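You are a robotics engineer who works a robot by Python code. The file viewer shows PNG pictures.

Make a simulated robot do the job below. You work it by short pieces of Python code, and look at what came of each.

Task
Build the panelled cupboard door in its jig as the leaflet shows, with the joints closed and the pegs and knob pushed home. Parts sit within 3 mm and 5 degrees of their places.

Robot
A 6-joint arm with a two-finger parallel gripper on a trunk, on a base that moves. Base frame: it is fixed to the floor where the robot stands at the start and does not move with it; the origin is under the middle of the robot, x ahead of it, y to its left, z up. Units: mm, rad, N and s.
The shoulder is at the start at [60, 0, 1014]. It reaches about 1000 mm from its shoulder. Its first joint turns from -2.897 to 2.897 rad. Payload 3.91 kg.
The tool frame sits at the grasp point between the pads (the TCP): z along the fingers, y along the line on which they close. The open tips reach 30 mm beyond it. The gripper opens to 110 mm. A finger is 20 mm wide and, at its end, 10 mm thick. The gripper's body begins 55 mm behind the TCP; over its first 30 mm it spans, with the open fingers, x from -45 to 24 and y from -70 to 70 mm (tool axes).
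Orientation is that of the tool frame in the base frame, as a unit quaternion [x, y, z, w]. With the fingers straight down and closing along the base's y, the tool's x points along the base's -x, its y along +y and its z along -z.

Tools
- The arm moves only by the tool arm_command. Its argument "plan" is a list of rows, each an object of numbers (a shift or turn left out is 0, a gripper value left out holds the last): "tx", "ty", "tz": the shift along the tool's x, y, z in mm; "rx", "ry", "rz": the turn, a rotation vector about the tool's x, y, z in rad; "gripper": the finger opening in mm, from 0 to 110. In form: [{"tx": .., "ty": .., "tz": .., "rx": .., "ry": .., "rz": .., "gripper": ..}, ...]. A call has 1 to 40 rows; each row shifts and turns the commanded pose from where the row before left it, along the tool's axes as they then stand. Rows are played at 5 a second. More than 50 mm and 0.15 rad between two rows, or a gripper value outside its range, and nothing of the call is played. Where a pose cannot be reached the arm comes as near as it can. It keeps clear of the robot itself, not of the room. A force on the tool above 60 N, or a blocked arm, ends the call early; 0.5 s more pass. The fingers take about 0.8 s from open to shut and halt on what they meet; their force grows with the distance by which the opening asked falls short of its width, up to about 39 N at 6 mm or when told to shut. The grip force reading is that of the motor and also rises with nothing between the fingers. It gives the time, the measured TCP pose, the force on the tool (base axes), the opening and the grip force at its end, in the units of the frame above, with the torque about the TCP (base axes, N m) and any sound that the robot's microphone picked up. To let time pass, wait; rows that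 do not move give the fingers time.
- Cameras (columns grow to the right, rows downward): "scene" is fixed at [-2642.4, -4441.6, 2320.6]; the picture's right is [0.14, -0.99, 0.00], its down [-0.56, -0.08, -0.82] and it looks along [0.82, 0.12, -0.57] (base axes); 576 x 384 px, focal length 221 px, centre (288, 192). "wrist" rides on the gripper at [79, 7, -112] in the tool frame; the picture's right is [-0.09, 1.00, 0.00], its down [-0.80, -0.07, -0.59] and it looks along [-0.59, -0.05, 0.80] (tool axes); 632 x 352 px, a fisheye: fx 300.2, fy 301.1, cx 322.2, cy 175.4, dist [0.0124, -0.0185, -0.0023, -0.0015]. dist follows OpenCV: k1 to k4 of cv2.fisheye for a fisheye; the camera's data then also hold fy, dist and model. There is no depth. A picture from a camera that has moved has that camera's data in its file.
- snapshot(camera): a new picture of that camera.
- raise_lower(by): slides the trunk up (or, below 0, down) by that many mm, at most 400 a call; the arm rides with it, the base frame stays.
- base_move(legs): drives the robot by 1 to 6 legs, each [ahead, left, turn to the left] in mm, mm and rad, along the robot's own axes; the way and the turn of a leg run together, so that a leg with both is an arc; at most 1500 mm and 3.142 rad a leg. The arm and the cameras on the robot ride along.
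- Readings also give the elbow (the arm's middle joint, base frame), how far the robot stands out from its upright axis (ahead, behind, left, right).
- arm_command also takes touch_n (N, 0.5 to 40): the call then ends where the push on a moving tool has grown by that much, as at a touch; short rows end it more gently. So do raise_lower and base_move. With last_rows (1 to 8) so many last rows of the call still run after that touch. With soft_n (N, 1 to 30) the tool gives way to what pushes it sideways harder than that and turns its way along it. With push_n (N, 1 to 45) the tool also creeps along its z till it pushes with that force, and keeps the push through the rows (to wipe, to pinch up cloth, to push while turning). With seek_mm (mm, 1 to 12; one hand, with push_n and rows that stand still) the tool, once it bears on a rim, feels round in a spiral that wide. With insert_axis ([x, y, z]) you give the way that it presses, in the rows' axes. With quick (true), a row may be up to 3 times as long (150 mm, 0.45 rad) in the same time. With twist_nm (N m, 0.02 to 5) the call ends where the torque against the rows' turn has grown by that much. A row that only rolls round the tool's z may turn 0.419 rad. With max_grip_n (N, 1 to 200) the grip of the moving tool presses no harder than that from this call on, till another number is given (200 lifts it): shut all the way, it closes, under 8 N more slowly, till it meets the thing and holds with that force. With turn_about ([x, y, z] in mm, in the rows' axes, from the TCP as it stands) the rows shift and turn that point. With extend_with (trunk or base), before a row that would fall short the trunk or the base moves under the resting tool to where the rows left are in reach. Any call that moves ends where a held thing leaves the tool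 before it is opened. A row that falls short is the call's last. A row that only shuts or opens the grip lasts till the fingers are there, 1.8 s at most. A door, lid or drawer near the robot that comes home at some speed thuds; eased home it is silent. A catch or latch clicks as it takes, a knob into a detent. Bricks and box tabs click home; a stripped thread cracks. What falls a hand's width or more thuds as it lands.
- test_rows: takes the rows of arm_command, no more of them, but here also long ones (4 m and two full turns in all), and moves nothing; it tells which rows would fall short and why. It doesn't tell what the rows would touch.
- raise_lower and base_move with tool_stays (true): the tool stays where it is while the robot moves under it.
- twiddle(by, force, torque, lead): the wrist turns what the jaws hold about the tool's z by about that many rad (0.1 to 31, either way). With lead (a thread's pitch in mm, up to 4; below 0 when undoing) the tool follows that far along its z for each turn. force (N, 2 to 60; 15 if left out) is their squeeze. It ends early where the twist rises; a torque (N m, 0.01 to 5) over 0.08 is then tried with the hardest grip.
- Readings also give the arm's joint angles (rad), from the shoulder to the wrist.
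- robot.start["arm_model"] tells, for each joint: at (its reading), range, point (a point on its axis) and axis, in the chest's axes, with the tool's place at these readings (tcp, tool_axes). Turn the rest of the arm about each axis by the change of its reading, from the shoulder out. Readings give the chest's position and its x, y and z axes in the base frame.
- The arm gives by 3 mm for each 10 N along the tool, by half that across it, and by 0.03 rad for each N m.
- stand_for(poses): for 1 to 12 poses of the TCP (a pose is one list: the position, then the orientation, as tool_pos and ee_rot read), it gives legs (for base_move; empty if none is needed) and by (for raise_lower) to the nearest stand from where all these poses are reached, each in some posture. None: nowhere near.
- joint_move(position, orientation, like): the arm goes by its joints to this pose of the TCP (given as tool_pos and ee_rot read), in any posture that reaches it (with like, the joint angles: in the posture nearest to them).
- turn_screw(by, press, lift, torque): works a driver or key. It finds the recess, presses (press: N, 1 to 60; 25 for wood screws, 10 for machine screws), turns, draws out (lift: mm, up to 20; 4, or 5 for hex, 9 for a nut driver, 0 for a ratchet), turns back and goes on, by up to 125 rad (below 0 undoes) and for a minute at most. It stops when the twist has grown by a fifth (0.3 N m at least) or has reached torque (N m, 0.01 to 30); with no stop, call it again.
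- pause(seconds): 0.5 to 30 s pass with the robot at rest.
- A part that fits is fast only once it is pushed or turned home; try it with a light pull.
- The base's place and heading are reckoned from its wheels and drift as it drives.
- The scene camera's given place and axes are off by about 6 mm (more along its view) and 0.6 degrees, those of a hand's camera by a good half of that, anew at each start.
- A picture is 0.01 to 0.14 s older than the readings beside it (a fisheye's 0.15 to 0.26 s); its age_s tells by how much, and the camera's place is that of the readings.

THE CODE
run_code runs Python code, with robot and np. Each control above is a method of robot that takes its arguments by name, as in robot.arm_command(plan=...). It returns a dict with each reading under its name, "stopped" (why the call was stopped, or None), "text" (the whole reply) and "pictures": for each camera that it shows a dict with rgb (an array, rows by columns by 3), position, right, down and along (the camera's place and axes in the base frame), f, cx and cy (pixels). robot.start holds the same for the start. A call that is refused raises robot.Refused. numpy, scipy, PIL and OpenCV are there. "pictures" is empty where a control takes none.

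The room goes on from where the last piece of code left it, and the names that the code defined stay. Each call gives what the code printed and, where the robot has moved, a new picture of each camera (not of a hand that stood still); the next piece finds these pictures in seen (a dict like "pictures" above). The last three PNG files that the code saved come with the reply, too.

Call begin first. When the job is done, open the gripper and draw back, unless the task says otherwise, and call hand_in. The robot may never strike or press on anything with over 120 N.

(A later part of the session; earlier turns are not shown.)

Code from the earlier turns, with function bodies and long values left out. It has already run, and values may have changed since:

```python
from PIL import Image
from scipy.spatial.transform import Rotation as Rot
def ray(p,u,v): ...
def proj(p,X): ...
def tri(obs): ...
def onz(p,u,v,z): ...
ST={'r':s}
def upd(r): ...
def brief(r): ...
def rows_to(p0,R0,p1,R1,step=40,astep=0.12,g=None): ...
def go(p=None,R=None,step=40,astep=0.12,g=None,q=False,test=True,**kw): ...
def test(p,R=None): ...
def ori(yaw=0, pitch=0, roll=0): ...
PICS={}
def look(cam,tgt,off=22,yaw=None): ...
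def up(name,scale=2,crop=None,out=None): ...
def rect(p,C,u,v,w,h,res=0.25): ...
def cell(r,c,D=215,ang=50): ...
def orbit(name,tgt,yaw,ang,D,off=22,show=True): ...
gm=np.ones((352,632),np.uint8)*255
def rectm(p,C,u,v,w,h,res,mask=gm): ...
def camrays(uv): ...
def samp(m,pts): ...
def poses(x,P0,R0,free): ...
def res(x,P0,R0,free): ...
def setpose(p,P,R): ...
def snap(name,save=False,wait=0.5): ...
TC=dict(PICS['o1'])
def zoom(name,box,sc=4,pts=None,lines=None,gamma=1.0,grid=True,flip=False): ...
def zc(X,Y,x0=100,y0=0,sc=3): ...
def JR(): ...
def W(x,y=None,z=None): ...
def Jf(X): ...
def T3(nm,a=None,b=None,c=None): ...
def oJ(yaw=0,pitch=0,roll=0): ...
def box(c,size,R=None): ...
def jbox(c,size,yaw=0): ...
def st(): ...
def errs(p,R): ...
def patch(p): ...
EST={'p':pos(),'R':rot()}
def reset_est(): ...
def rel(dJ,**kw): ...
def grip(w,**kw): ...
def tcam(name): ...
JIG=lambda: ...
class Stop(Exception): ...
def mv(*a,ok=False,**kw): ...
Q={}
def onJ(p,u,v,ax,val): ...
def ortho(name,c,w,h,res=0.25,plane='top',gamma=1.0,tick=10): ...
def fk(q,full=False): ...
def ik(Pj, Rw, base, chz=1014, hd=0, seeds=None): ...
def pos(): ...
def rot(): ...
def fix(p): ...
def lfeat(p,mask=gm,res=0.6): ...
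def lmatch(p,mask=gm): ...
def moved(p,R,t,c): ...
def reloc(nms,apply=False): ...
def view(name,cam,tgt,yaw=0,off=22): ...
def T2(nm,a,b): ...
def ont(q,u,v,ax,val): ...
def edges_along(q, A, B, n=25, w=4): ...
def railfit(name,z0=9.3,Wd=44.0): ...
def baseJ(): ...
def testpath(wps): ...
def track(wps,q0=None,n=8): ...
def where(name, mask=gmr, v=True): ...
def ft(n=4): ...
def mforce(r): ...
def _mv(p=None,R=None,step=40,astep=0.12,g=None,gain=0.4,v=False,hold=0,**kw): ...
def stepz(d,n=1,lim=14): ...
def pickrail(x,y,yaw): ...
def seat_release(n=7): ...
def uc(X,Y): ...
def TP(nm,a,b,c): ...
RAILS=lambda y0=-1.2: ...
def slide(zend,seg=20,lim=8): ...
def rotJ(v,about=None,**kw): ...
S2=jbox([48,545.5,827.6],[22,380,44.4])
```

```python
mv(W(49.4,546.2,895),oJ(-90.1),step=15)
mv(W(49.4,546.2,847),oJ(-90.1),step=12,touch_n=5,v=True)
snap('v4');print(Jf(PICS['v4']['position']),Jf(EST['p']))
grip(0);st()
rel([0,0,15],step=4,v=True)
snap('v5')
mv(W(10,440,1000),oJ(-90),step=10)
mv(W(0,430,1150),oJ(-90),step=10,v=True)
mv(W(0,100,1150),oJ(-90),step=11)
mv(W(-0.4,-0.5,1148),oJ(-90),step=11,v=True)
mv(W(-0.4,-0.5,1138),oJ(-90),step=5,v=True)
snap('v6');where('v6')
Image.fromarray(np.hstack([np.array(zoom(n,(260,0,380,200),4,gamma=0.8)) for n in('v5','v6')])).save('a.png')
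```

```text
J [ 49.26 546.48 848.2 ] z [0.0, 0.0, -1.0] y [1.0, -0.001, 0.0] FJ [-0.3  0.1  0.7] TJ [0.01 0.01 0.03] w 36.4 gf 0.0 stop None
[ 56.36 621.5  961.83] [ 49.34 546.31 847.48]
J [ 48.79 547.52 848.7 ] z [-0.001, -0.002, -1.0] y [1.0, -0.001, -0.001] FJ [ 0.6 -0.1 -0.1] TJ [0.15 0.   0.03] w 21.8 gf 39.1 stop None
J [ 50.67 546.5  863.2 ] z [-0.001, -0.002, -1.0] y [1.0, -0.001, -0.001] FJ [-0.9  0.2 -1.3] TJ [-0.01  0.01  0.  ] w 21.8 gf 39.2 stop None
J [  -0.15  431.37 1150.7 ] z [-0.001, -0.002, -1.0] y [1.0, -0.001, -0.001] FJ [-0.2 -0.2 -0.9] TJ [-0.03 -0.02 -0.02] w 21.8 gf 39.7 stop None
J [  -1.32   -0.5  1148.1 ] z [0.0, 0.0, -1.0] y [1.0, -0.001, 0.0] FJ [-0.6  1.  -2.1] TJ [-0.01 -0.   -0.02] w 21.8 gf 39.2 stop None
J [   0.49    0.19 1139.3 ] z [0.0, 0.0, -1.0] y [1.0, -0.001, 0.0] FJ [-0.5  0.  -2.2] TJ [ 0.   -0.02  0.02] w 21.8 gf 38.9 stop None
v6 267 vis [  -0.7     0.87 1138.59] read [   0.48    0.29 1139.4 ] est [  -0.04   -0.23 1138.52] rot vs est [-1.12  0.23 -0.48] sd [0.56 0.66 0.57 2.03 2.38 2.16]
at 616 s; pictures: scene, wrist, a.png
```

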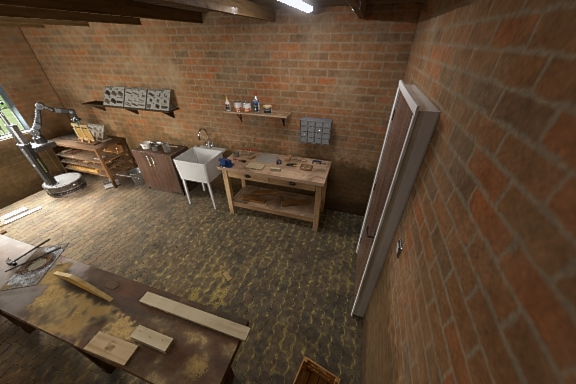

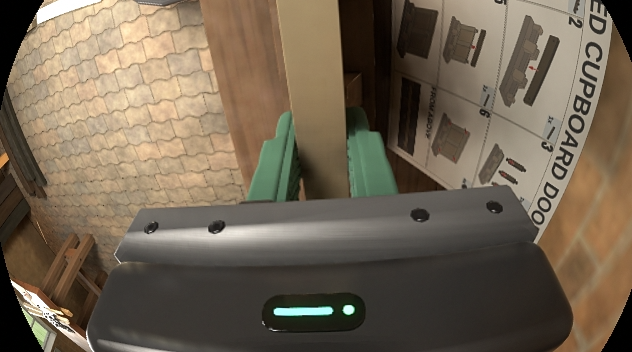

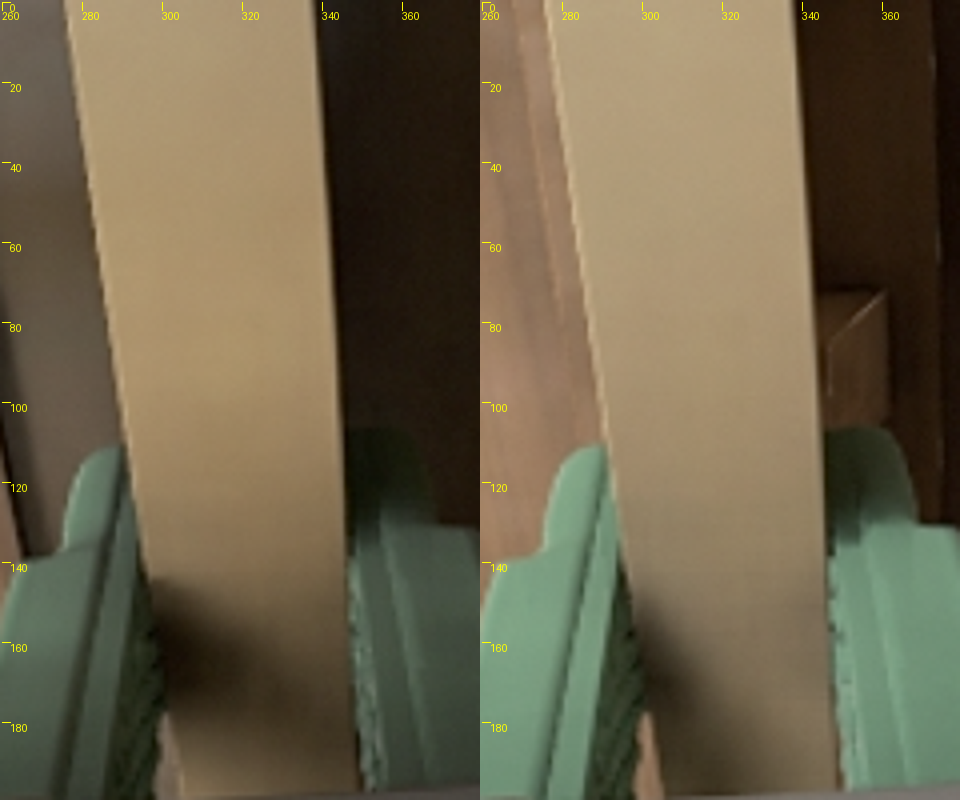

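```python
rel([0,-0.2,-3],step=1.5)
F=stepz([0,0,-1.5],12,5)
```

```text
[  -0.65   -0.3  1133.8 ] F [ 0.  -0.3 -2.2] T [ 0.03 -0.03 -0.02]
[  -1.08    1.16 1130.9 ] F [ 0.1  0.1 -1.3] T [ 0.02 -0.02  0.  ]
[  -0.48    1.25 1129.7 ] F [-0.2  0.1 -2. ] T [-0.05 -0.03 -0.02]
[   0.49    1.5  1128.8 ] F [-0.1  0.6 -1.6] T [ 0.09 -0.03  0.  ]
[  -0.82   -0.52 1128.6 ] F [-0.   0.2 -1.6] T [0. 0. 0.]
[   0.25    1.06 1125.6 ] F [ 0.   0.2 -1.4] T [-0.04 -0.01  0.02]
[   0.43   -0.73 1124.3 ] F [-0.   0.3 -1.3] T [ 0.01 -0.05 -0.02]
[  -0.23    0.88 1122.8 ] F [-0.   0.5 -1.6] T [-0.    0.01  0.03]
[   0.22    0.65 1121.9 ] F [-0.1  0.3 -1.4] T [-0.02  0.01 -0.01]
[  -0.03    0.31 1120.9 ] F [-0.3  0.  -1.5] T [0.02 0.   0.  ]
[  -0.84    0.28 1119.  ] F [ 0.1  0.2 -1.7] T [ 0.02  0.02 -0.03]
[  -0.82    0.79 1116.6 ] F [ 0.2  0.1 -1.8] T [-0.01  0.01 -0.01]
at 628 s; pictures: scene, wrist
```

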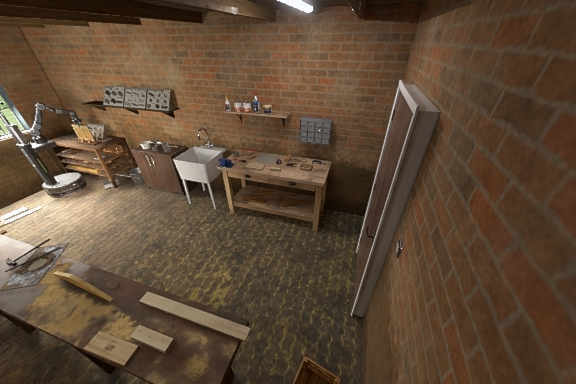

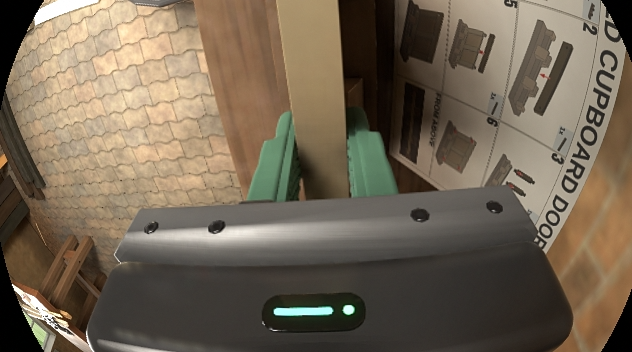

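```python
F=stepz([0,0,-2],16,22)
```

```text
[  -0.23    0.28 1115.  ] F [ 0.3  0.4 -1.2] T [ 0.11 -0.02  0.01]
[  -1.61   -0.65 1113.1 ] F [-0.   0.4 -1.7] T [ 0.01  0.02 -0.02]
[  -0.3    -1.25 1110.9 ] F [-0.1  1.1 -1.1] T [ 0.08  0.04 -0.02]
[  -0.9     0.68 1108.8 ] F [ 0.2  0.1 -1.9] T [ 0.   -0.02  0.02]
[  -1.89   -1.4  1107.9 ] F [ 0.2  0.5 -1.1] T [ 0.05 -0.03 -0.01]
[  -0.71   -1.22 1105.6 ] F [ 0.4  0.8 -1.2] T [ 0.12 -0.04  0.01]
[   0.55   -2.13 1103.8 ] F [-0.1  0.6 -1.7] T [ 0.06  0.03 -0.01]
[  -0.22   -0.43 1103.6 ] F [0.1 1.  0.4] T [-0.06 -0.01 -0.01]
[   0.11    1.34 1101.7 ] F [-0.1  1.7  6.6] T [-0.02  0.05 -0.01]
[  -0.2     1.39 1101.6 ] F [-0.2  2.   8.4] T [ 0.04  0.03 -0.04]
[  -0.29    1.28 1101.6 ] F [ 0.1  3.5 12.6] T [ 0.03  0.02 -0.02]
[  -2.05    0.9  1102.6 ] F [-0.   4.2 17.1] T [ 0.08  0.   -0.03]
[  -1.87    1.03 1102.6 ] F [ 0.1  2.4 22.6] T [ 0.13  0.07 -0.03]
at 640 s; pictures: scene, wrist
```

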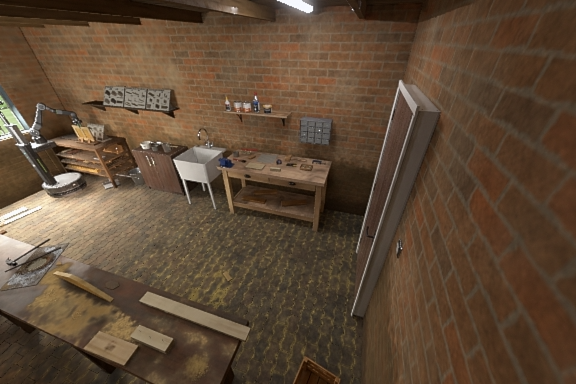

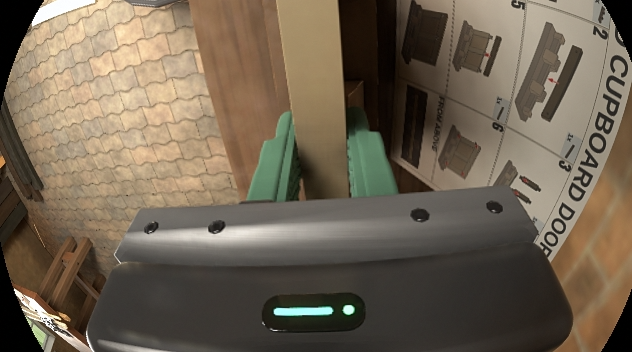

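```python
rel([0,0,10],step=3,v=True);grip(50);reset_est()
rel([0,0,70],step=20)
mv(W(-140,0,1180),oJ(-45),step=30,g=110)
mv(W(-140,0,1150),oJ(0,45),step=30)
view('w1',[-290,0,1100],[-10,0,1040],yaw=0)
view('w2',[-215,-165,1090],[-10,-165,1068],yaw=0)
view('w3',[-215,120,1090],[-10,120,1068],yaw=0)
ortho('w1',[-11,0,1020],440,200,0.33,'front',tick=20).save('a.png')
Image.fromarray(np.hstack([np.array(ortho('w3',[-11,160,1070],90,80,0.14,'front')),np.array(ortho('w2',[-11,-160,1070],90,80,0.14,'front'))])).save('b.png')
```

```text
J [  -2.03    0.8  1102.7 ] z [0.003, -0.003, -1.0] y [1.0, -0.001, 0.003] FJ [-0.1  0.9  1.7] TJ [-0.07 -0.04  0.  ] w 21.8 gf 38.8 stop None
w1 [-151.17   -5.42 1101.3 ]
w2 [ -79.09 -169.85 1107.4 ]
w3 [ -80.01  107.84 1102.2 ]
at 654 s; pictures: scene, wrist, a.png, b.png
```

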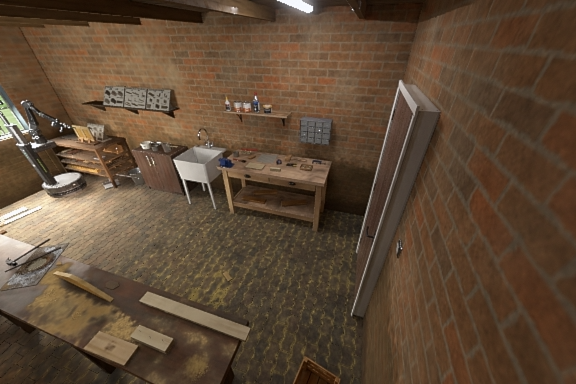

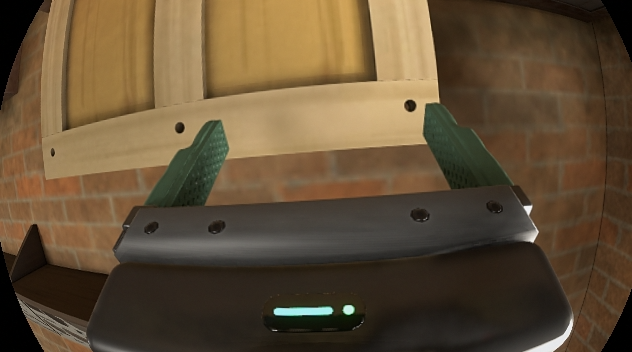

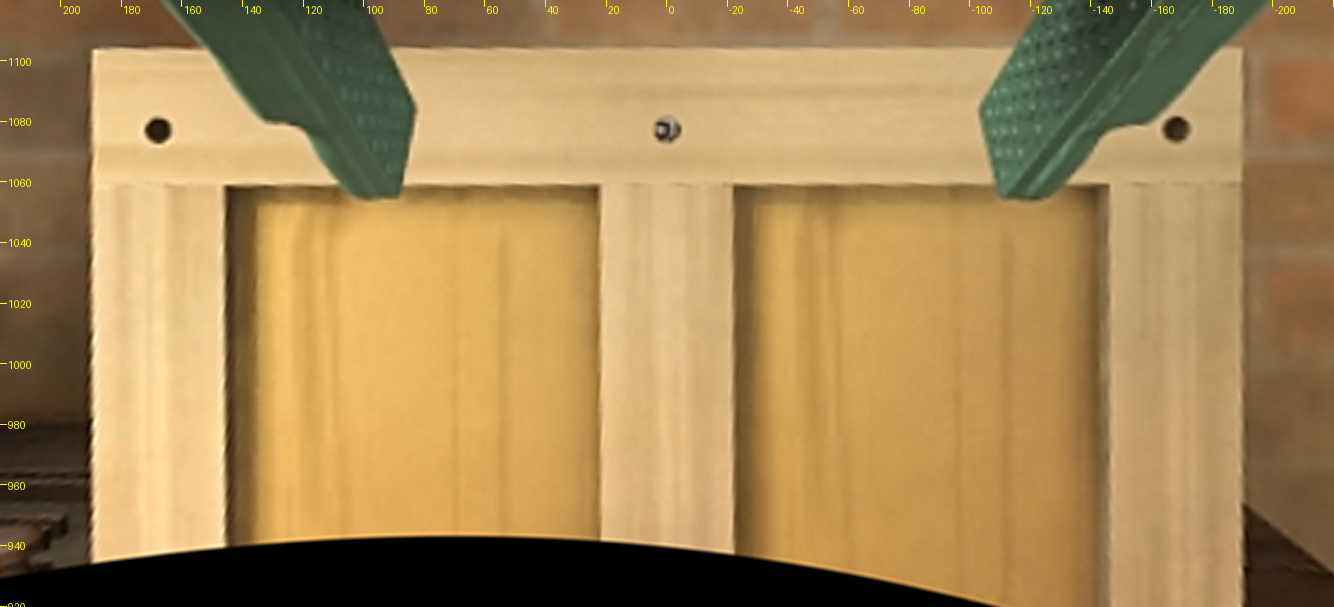

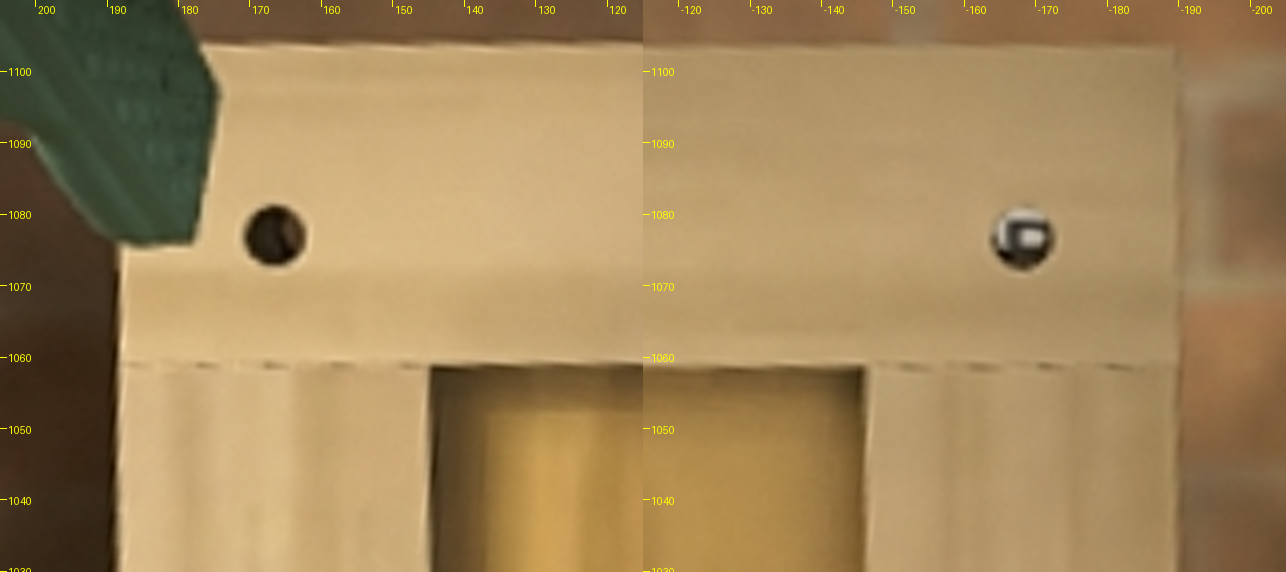

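```python
mv(W(-130,150,1130),oJ(0,30),step=30)
mv(W(-90,400,1050),oJ(0,20),step=30)
view('x1',[-10,450,930],[154,440,830],yaw=0)
view('x2',[90,450,1040],[154,440,830],yaw=0)
zoom('x1',(180,60,460,170),5,gamma=0.7).save('a.png');zoom('x2',(180,60,460,170),5,gamma=0.7).save('b.png')
```

```text
x1 would fall short: row 1, 2, 3 (row 1: the arm can't take that pose from this posture; short by 18.0 mm and 0.017 rad; another posture of the arm reaches the last pose; with extend_with the robot looks for a place from which the rows are in reach)
x2 [158.97 440.36 920.3 ]
Traceback (most recent call last):
  File "code81", line 6, in <module>
    zoom('x1',(180,60,460,170),5,gamma=0.7).save('a.png');zoom('x2',(180,60,460,170),5,gamma=0.7).save('b.png')
    ~~~~^^^^^^^^^^^^^^^^^^^^^^^^^^^^^^^^^^^
  File "code15", line 23, in zoom
    p=PICS[name] if isinstance(name,str) else name
      ~~~~^^^^^^
KeyError: 'x1'
at 661 s; pictures: scene, wrist
```

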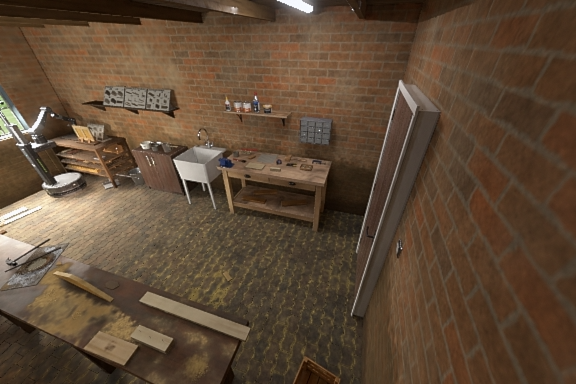

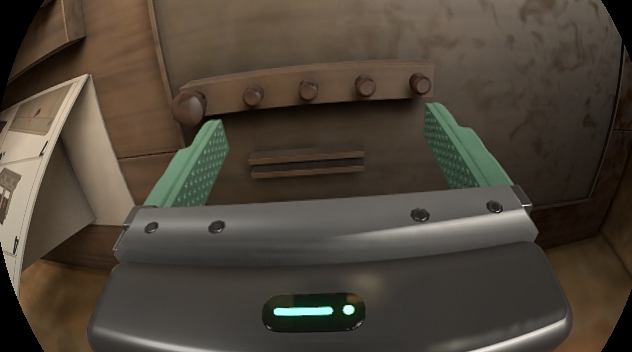

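```python
view('x1',[5,430,965],[154,430,830],yaw=0,off=22)
print(ST['r']['joint angles'])
zoom('x1',(170,60,470,170),5,gamma=0.7).save('a.png');zoom('x2',(160,40,460,150),5,gamma=0.7).save('b.png')
```

```text
x1 would fall short: row 2 (row 2: the arm can't take that pose from this posture; short by 4.0 mm and 0.035 rad; another posture of the arm reaches the last pose; with extend_with the robot looks for a place from which the rows are in reach)
[-0.215, 1.047, 0.0, 1.127, 0.023, 1.051, 0.204]
Traceback (most recent call last):
  File "code82", line 4, in <module>
    zoom('x1',(170,60,470,170),5,gamma=0.7).save('a.png');zoom('x2',(160,40,460,150),5,gamma=0.7).save('b.png')
    ~~~~^^^^^^^^^^^^^^^^^^^^^^^^^^^^^^^^^^^
  File "code15", line 23, in zoom
    p=PICS[name] if isinstance(name,str) else name
      ~~~~^^^^^^
KeyError: 'x1'
at 661 s; pictures: scene, wrist
```

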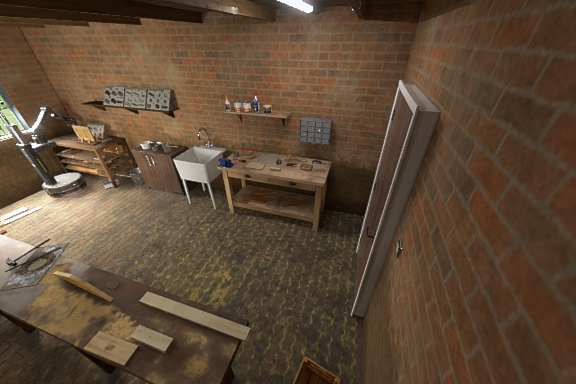

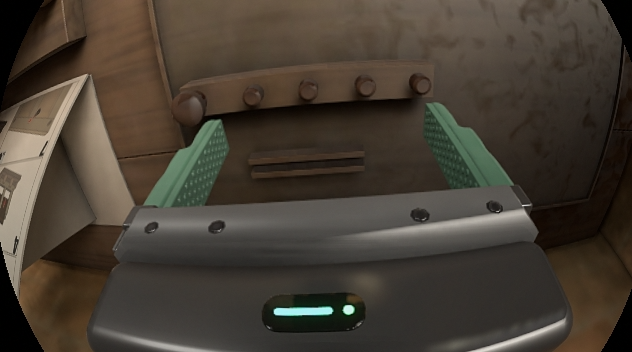

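```python
mv(W(100,440,1120),oJ(0),step=30)
r=upd(robot.raise_lower(by=-130));reset_est();st();print(r['chest position'])
b=baseJ()[0]
for nm,Pj,R in[('LL',(-38,168,890),oJ(0,65)),('LLpre',(-75,168,890),oJ(0,65)),('LR',(-38,-168,890),oJ(0,65)),('UL',(-38,168,1086),oJ(0,65)),('ULpre',(-75,168,1086),oJ(0,65)),('UR',(-38,-168,1086),oJ(0,65)),('pick',(163,509,850),oJ(0,-25))]:
    print(nm,ik(Pj,R,b[:2],b[2]))
view('x1',[5,430,965],[154,430,830],yaw=0,off=22)
print(ST['r']['joint angles'])
if 'x1' in PICS: zoom('x1',(170,60,470,170),5,gamma=0.7).save('a.png')
zoom('x2',(160,40,460,150),5,gamma=0.7).save('b.png')
```

```text
J [ 98.45 441.02 990.9 ] z [-0.002, -0.0, -1.0] y [-0.003, 1.0, -0.0] FJ [ 0.7 -0.5 -0.1] TJ [ 0.   -0.01  0.01] w 109.5 gf 0.0 stop None
[118.6, 121.2, 984.7]
LL [array([ 0.58,  0.74,  2.26, -0.62, -1.02,  0.09]), array([ 0.86,  0.69,  2.  ,  2.04,  0.88, -2.7 ])]
LLpre [array([ 0.66,  0.74,  2.34, -0.68, -1.09,  0.04]), array([ 0.95,  0.68,  2.07,  1.98,  0.94, -2.74])]
LR [array([ 1.19,  1.03,  1.43, -1.57, -1.  ,  0.76]), array([ 1.17,  0.99,  1.13,  1.36,  1.02, -1.97])]
UL [array([ 0.69,  0.19,  2.16, -1.25, -0.65,  0.84]), array([ 0.71,  0.14,  1.84,  1.37,  0.65, -1.67])]
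ULpre [array([ 0.8 ,  0.13,  2.23, -1.35, -0.73,  0.86]), array([ 0.8 ,  0.08,  1.9 ,  1.35,  0.73, -1.69])]
UR [array([ 1.22,  0.75,  1.31, -1.83, -1.08,  1.22]), array([ 1.15,  0.72,  1.03,  1.17,  1.12, -1.55])]
pick [array([-0.29,  1.16,  0.72,  0.12,  1.68,  0.28])]
x1 [123.77 421.5  897.2 ]
[-0.237, 0.677, 0.0, 1.642, -0.274, 0.398, 0.471]
at 667 s; pictures: scene, wrist, a.png, b.png
```

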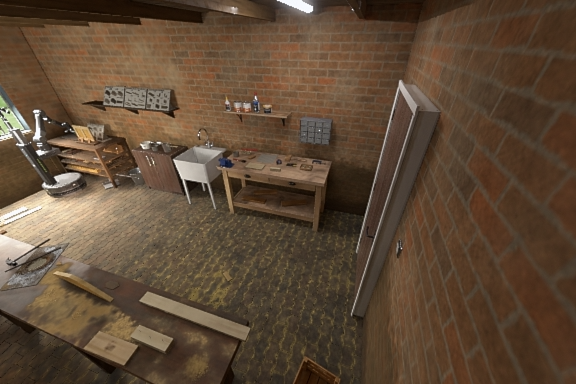

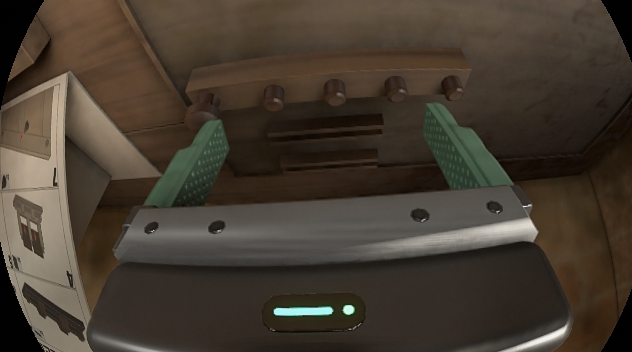

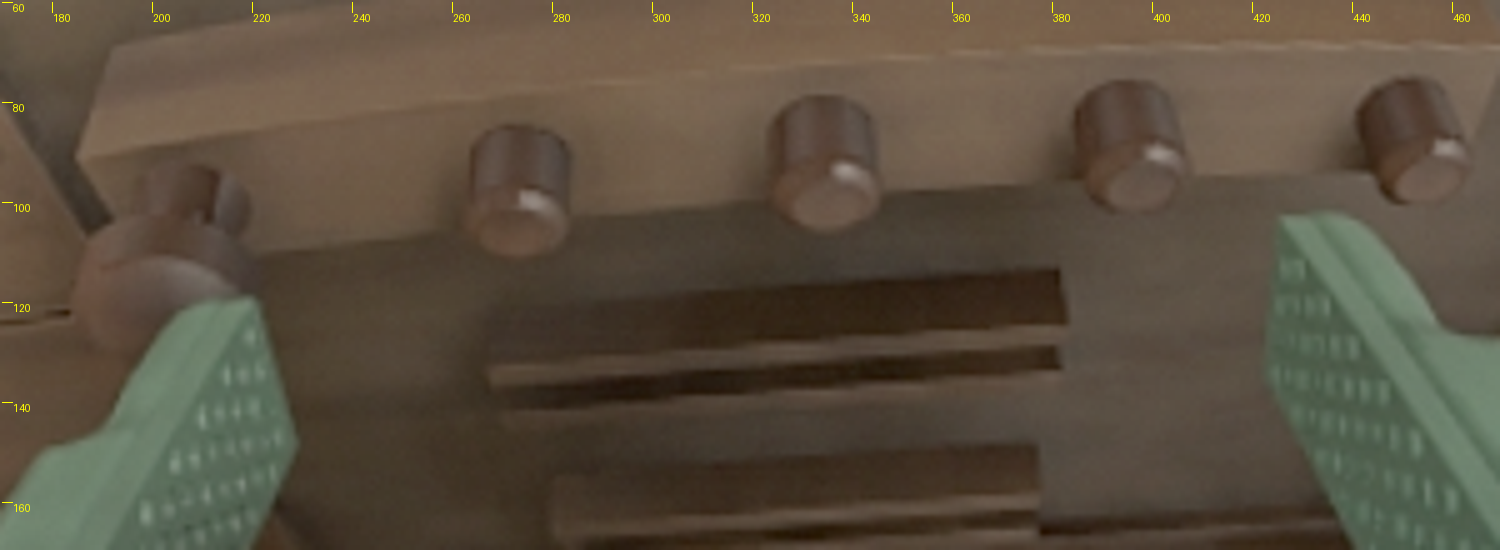

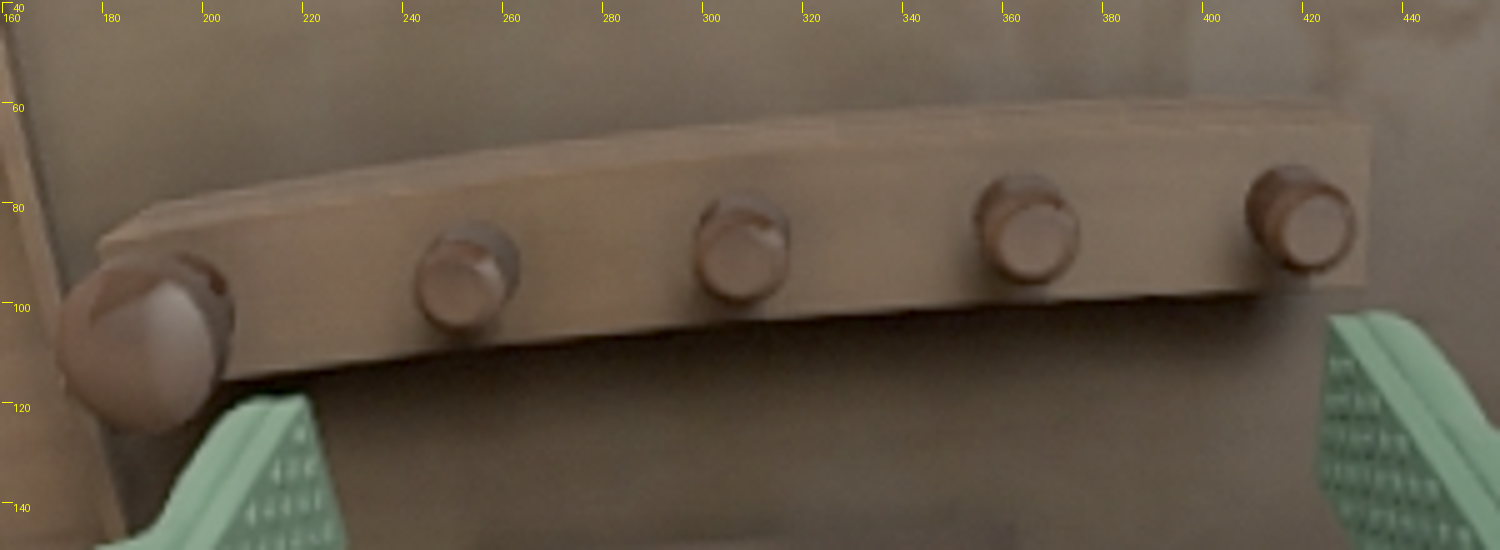

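```python
def TX(nm,a,b):
    X,e=tri([(PICS['x1'],*zc(*a,170,60,5)),(PICS['x2'],*zc(*b,160,40,5))]);Q[nm]=Jf(X);print(nm,Jf(X),np.abs(e).max())
TX('pg1',(1423,180),(1311,233));TX('pg2',(1142,186),(1032,240));TX('pg3',(828,203),(741,260));TX('pg4',(517,231),(459,289))
TX('blkRf',(76,158),(97,243));TX('knobc',(165,282),(138,346))
print('block front edge',[onJ(PICS['x1'],*zc(*a,170,60,5),0,Q['blkRf'][0]) for a in[(800,62),(1200,46)]],[onJ(PICS['x2'],*zc(*a,160,40,5),2,824) for a in[(1372,125),(1364,287),(780,150),(780,318)]])
def cyl(c,r,z0,z1,n=16):
    L=[]
    for z in(z0,z1):
        P=[W(c[0]+r*np.cos(a),c[1]+r*np.sin(a),z) for a in np.linspace(0,2*np.pi,n+1)];L+=list(zip(P[:-1],P[1:]))
    return L
L=sum([cyl(Q[k],6.5,824,837) for k in('pg1','pg2','pg3','pg4')],[])
zoom('x1',(170,60,470,170),5,gamma=0.7,lines=L).save('a.png')
```

```text
pg1 [151.3  509.2  839.81] 0.6
pg2 [150.62 469.59 840.48] 0.1
pg3 [150.57 429.61 840.51] 0.3
pg4 [150.37 389.89 840.85] 0.2
blkRf [137.83 329.08 828.4 ] 0.1
knobc [152.06 339.12 840.9 ] 0.6
block front edge [array([137.83, 427.26, 827.86]), array([137.83, 477.95, 828.23])] [array([138.82, 523.84, 824.  ]), array([164.47, 523.64, 824.  ]), array([139.01, 435.75, 824.  ]), array([164.72, 433.35, 824.  ])]
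at 667 s; pictures: a.png
```

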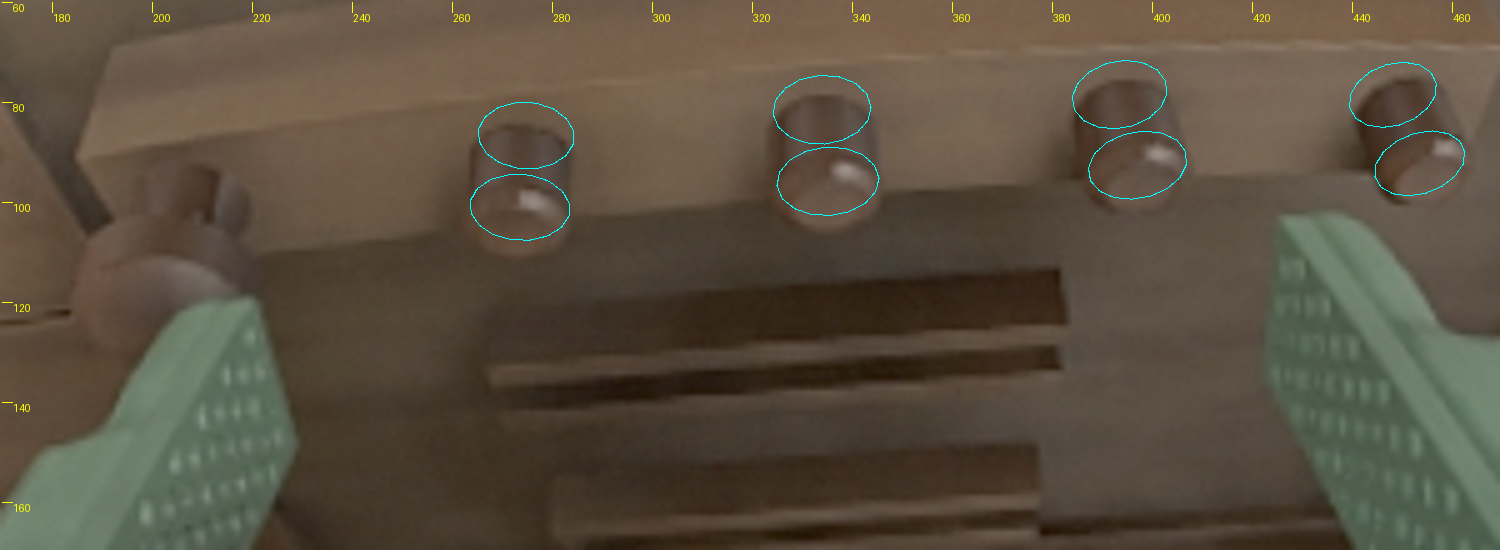

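```python
RP=oJ(0,-25);RI=oJ(0,65)
def prepeg(x,y,g=24):
    mv(W(x+6.1,y,905),RP,step=25,g=g)
    mv(W(x+6.1,y,880),RP,step=10,v=True)
    snap('y0')
prepeg(150.7,509.4)
zoom('y0',(260,40,380,190),6,gamma=0.7,lines=cyl((150.7,509.4),7,828,839)+cyl((150.7,509.4),5,840.5,840.5)).save('a.png')
```

```text
J [155.97 510.04 881.6 ] z [-0.424, -0.01, -0.905] y [-0.003, 1.0, -0.009] FJ [-0.1 -0.3 -0.2] TJ [-0.    0.02  0.  ] w 23.8 gf 0.1 stop None
at 672 s; pictures: scene, wrist, a.png
```

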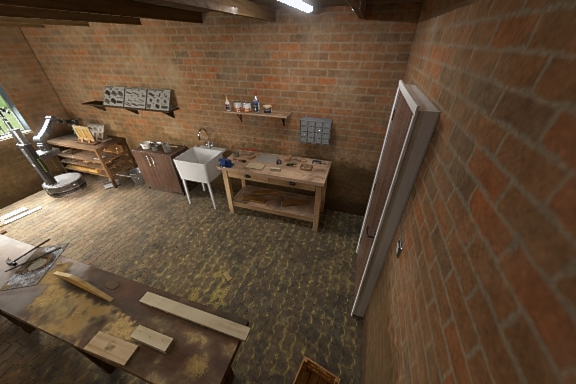

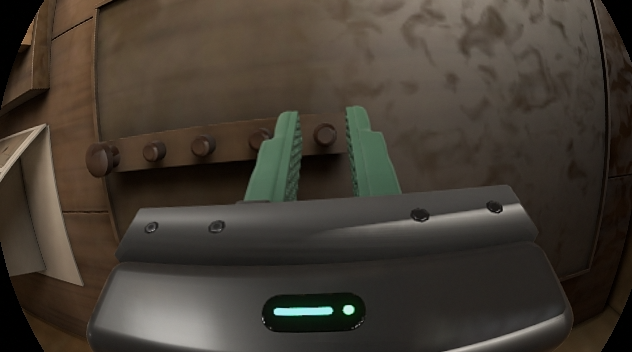

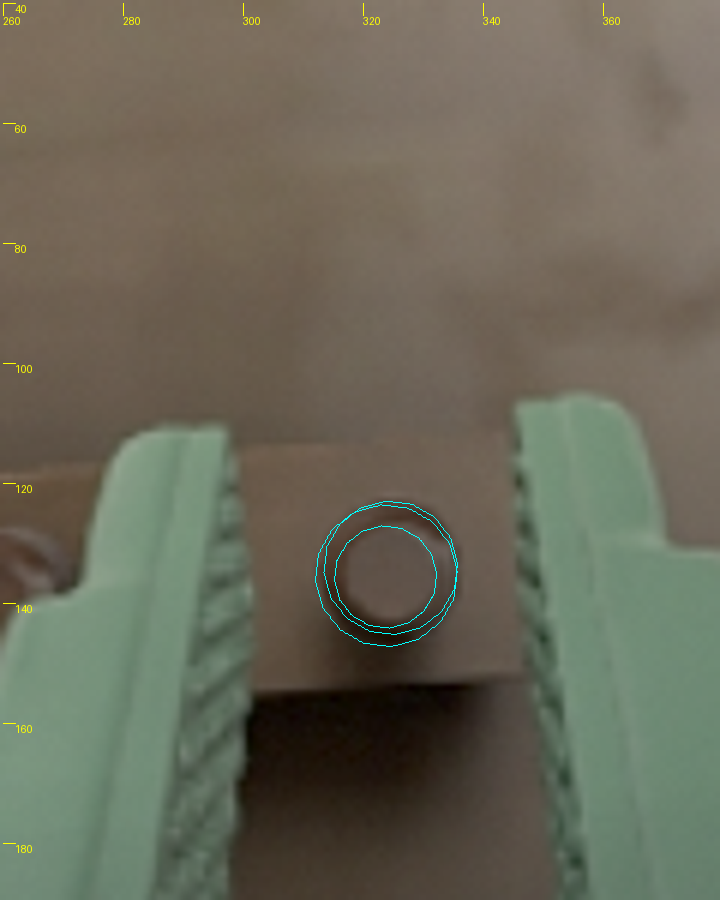

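```python
def pickpeg(x,y,name):
    mv(W(x+6.1,y,866),RP,step=7,touch_n=4)
    rel([0,0,-11],step=1.0,touch_n=2.5,ok=True)
    rel([0,0,0.6]);grip(0);st()
    global RPICK;RPICK=EST['R']
    snap(name+'a')
    rel([0,0,6],step=1.5,v=True)
    rel([0,0,30],step=4,v=True)
    snap(name+'b')
    Image.fromarray(np.hstack([np.array(zoom(name+k,(285,95,360,185),8,gamma=0.6)) for k in 'ab'])).save('a.png')
pickpeg(150.2,509.4,'y1')
```

```text
J [156.22 508.46 859.5 ] z [-0.419, -0.0, -0.908] y [-0.003, 1.0, 0.001] FJ [ 0.5  0.1 -0.2] TJ [ 0.01 -0.02  0.  ] w 23.8 gf 0.0 stop stopped in row 8: the force on the tool changed by as much as was asked; the commanded pose now lies on the row's line, as far along as the tool got
J [156.08 509.35 862.2 ] z [-0.421, -0.0, -0.907] y [-0.003, 1.0, 0.001] FJ [-1.7  1.1  2.7] TJ [ 0.01  0.04 -0.01] w 12.5 gf 38.8 stop None
J [156.85 508.96 864.6 ] z [-0.421, 0.002, -0.907] y [-0.001, 1.0, 0.003] FJ [-3.2 -0.5 -0.4] TJ [-0.04  0.11  0.02] w 12.5 gf 38.8 stop None
J [157.71 509.9  895.7 ] z [-0.421, 0.002, -0.907] y [-0.001, 1.0, 0.003] FJ [-0.5 -0.3 -0.8] TJ [ 0.01 -0.04 -0.01] w 12.5 gf 38.9 stop None
at 680 s; pictures: scene, wrist, a.png
```

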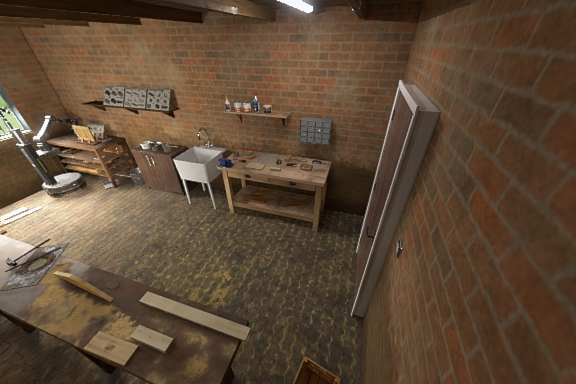

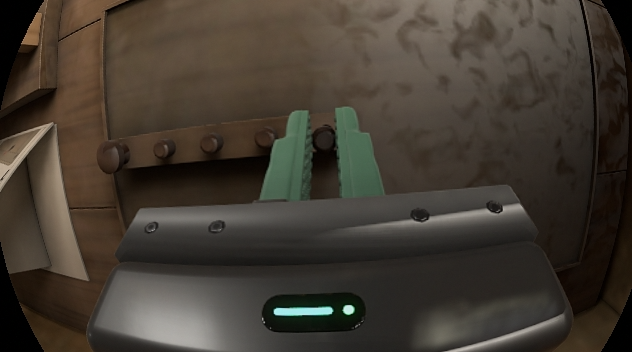

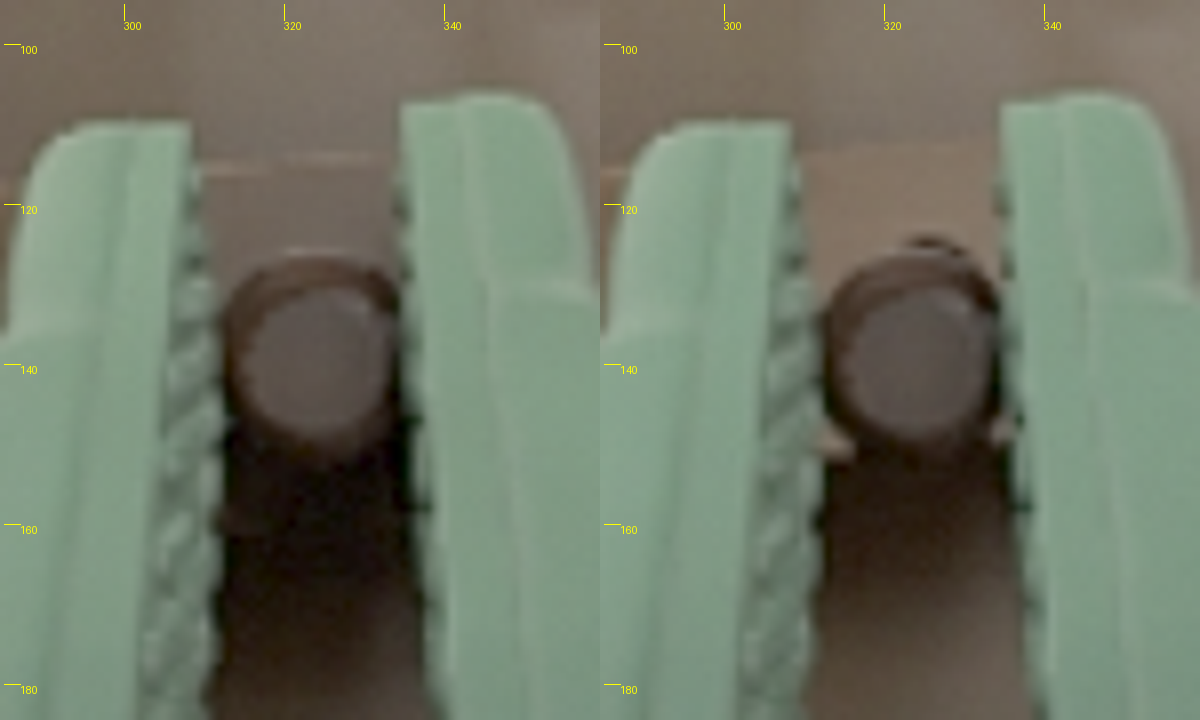

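```python
def pegaxis(u,v,h=12.5,gap=0.6):
    d=RPICK.inv().apply([0,0,-1]);k=d@np.array([-10,0,30.])+gap-h
    o,r=ray(TC,u,v);top=o+r*(k-d@o)/(d@r)
    return top,top+d*h,d
PT,PB_,PD=pegaxis(324.5,139.5);print(PT,PB_,PD)
def insR():
    # tool orientation that lays the pin along +x of the jig
    Rr=RI;a=Rr.apply(PD);b=JR().apply([1,0,0]);ax=np.cross(a,b)
    return Rot.from_rotvec(ax)*Rr
def tcp_for(xu,y,z,R): return W(xu,y,z)-R.apply(PB_)
HOLES={'LR':(-168.5,881),'LL':(167.3,881),'UR':(-168.2,1077),'UL':(167.3,1077),'K':(-0.4,1077)}
RIN=insR();y,z=HOLES['LR']
wps=[(W(120,500,950),oJ(0,-10)),(W(-115,380,960),oJ(0)),(W(-115,-150,960),oJ(0)),(W(-100,y,930),RIN),(tcp_for(-11-32,y,z+16,RIN),RIN)]
print(testpath(wps+[(tcp_for(-11,y,z,RIN),RIN)]))
for w in wps: mv(*w,step=16,astep=0.07)
st();snap('z1');print(ST['r']['joint angles'])
def hole_circ(y,z,x=-11.2,r=4.25):
    P=[W(x,y+r*np.cos(a),z+r*np.sin(a)) for a in np.linspace(0,2*np.pi,17)];return list(zip(P[:-1],P[1:]))
zoom('z1',(260,60,380,190),6,lines=hole_circ(y,z)).save('a.png')
```

```text
[-3.02  0.93 20.12] [-8.26  0.92 31.47] [-0.42 -0.    0.91]
13
every row is in reach
J [ -75.82 -168.74  903.  ] z [0.907, 0.0, -0.42] y [0.003, 1.0, 0.006] FJ [ 1.4 -0.3 -0.6] TJ [-0.02  0.01 -0.02] w 12.5 gf 39.4 stop None
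[1.229, 0.948, 0.0, 1.182, 1.347, 1.066, -1.99]
at 699 s; pictures: scene, wrist, a.png
```

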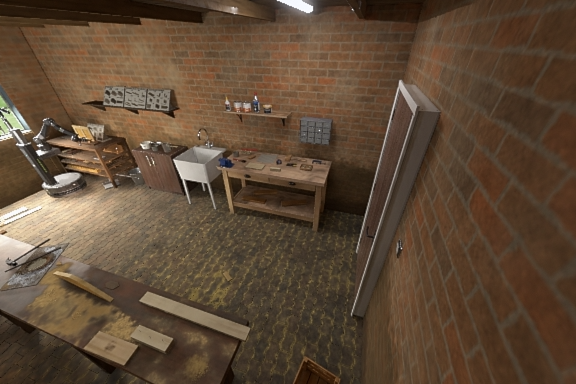

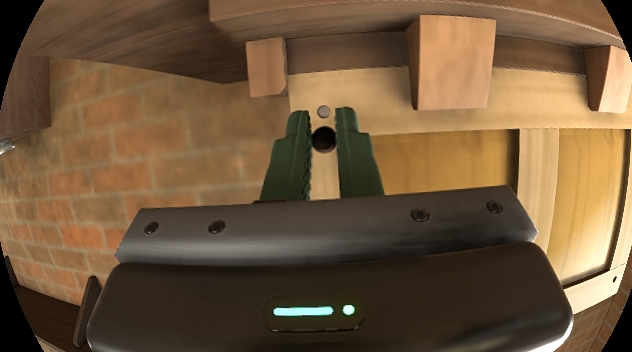

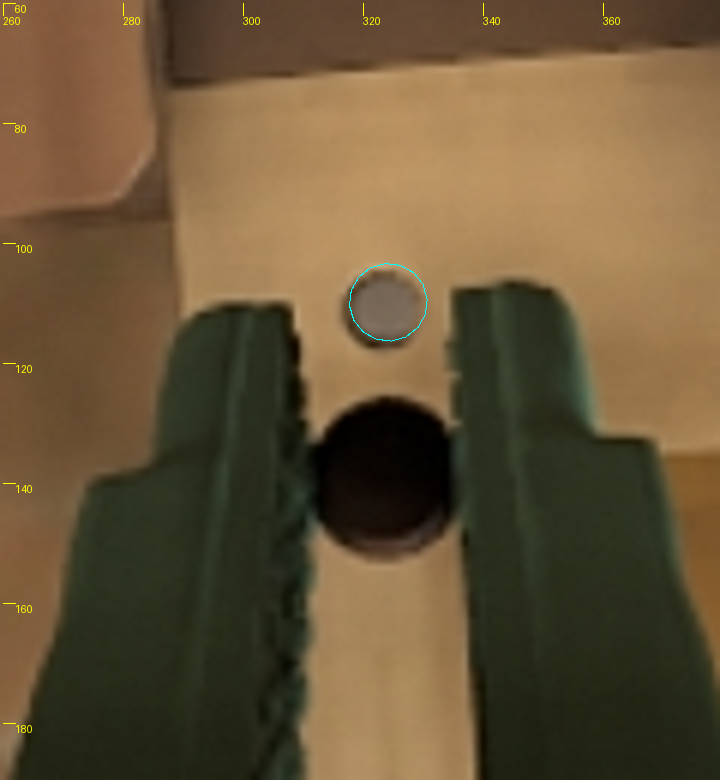

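```python
PT,PB_,PD=pegaxis(323.8,139.6)
def aim(u,v,xface=-11.2):
    o,r=ray(TC,u,v);R=EST['R'];o=Jf(EST['p']+R.apply(o));r=JR().inv().apply(R.apply(r))
    H=o+r*(xface-o[0])/r[0];B=Jf(EST['p']+R.apply(PB_));d=JR().inv().apply(R.apply(PD))
    print('hole',H,'head base',B,'dir',d.round(4));return H-B-d*0+np.array([0,-d[1],-d[2]])*18
def stepx(d,n,lim,latlim=5):
    for i in range(n):
        r=rel([d,0,0],hold=3);F=mforce(r);print('gap %.1f'%(-11.2-Jf(EST['p']+EST['R'].apply(PB_))[0]),Jf(pos()),'F',F.round(1),'T',JR().inv().apply(r['wrist_torque']).round(2),'w',r['width'])
        if -F[0]>lim or np.hypot(F[1],F[2])>latlim: break
    return F
e=aim(323.3,110.7);print(e)
rel([0,e[1],e[2]],step=5)
rel([e[0]-24,0,0],step=3,touch_n=3)
F=stepx(1.5,10,4)
```

```text
hole [ -11.2  -169.22  882.14] head base [ -43.32 -168.6   897.14] dir [ 1. -0. -0.]
[ 32.12  -0.6  -15.  ]
gap 22.5 [ -65.75 -169.08  888.  ] F [-0.4 -0.2  0.2] T [ 0.03 -0.01  0.02] w 12.5
gap 21.0 [ -64.89 -170.67  887.6 ] F [ 0.3 -0.2  0.1] T [0.03 0.   0.03] w 12.5
gap 19.5 [ -63.73 -168.36  886.5 ] F [-1.2  1.2 -0.1] T [-0.    0.01  0.04] w 12.5
gap 18.0 [ -61.31 -169.6   886.4 ] F [-0.7  1.4 -0.9] T [0.01 0.02 0.06] w 12.5
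gap 16.5 [ -60.41 -169.56  887.5 ] F [-1.3  2.2 -1. ] T [0.02 0.06 0.1 ] w 12.5
gap 15.0 [ -58.45 -169.16  888.6 ] F [-1.8  2.3 -1. ] T [-0.02  0.09  0.14] w 12.5
gap 13.5 [ -56.94 -169.12  887.3 ] F [-1.2  1.9 -0.8] T [0.03 0.04 0.1 ] w 12.5
gap 12.0 [ -54.84 -168.29  887.4 ] F [-1.4  2.1 -1.2] T [0.   0.04 0.09] w 12.5
gap 10.5 [ -54.47 -168.74  887.5 ] F [-0.9  1.8 -1. ] T [-0.02  0.03  0.06] w 12.5
gap 9.0 [ -53.15 -168.73  886.2 ] F [-0.3 -0.1 -0.7] T [-0.03  0.01 -0.02] w 12.5
at 710 s; pictures: scene, wrist
```

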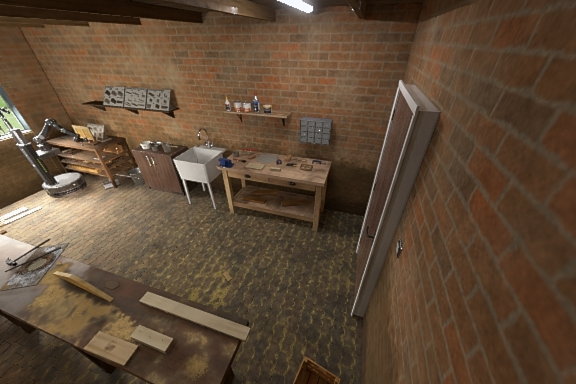

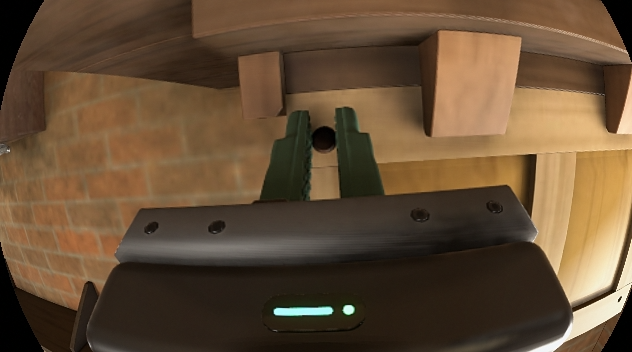

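```python
F=stepx(1.5,14,18,8)
snap('z2');zoom('z2',(260,60,380,190),6).save('a.png')
```

```text
gap 7.5 [ -51.47 -170.39  887.4 ] F [-0.4  1.  -1. ] T [0.03 0.02 0.09] w 12.5
gap 6.0 [ -48.38 -168.19  887.  ] F [-0.8  1.1 -0.7] T [-0.02  0.03  0.05] w 12.5
gap 4.5 [ -47.45 -169.56  886.9 ] F [-1.4  1.9 -0.9] T [0.03 0.   0.12] w 12.5
gap 3.0 [ -46.57 -170.03  887.5 ] F [-1.7  2.6 -0.8] T [-0.02  0.06  0.08] w 12.5
gap 1.5 [ -45.01 -169.68  887.2 ] F [-0.9  2.2 -1.1] T [0.02 0.06 0.11] w 12.5
gap -0.0 [ -44.19 -168.44  887.8 ] F [-1.5  2.5 -1. ] T [0.05 0.04 0.11] w 12.5
gap -1.5 [ -44.19 -168.44  887.8 ] F [-5.3  2.5 -1. ] T [0.01 0.05 0.1 ] w 12.5
gap -3.0 [ -44.09 -168.43  887.9 ] F [-6.7  1.7 -1.2] T [-0.01  0.1   0.08] w 12.5
gap -4.5 [ -41.61 -168.75  887.7 ] F [-7.1  1.8 -1.2] T [0.   0.11 0.08] w 12.5
gap -6.0 [ -40.48 -169.48  887.4 ] F [-7.5  1.  -1. ] T [0.   0.06 0.09] w 12.5
gap -7.5 [ -39.66 -170.87  886.7 ] F [-7.7  1.6 -0.6] T [-0.02  0.1   0.13] w 12.5
gap -9.0 [ -39.13 -170.99  886.5 ] F [-8.6  1.7  1.4] T [0.01 0.01 0.12] w 12.5
gap -10.5 [ -37.27 -169.99  887.4 ] F [-8.6  1.8  1.5] T [ 0.01 -0.02  0.14] w 12.5
gap -12.0 [ -35.33 -170.7   887.9 ] F [-8.4  1.6  1.4] T [ 0.   -0.03  0.11] w 12.5
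at 723 s; pictures: scene, wrist, a.png
```

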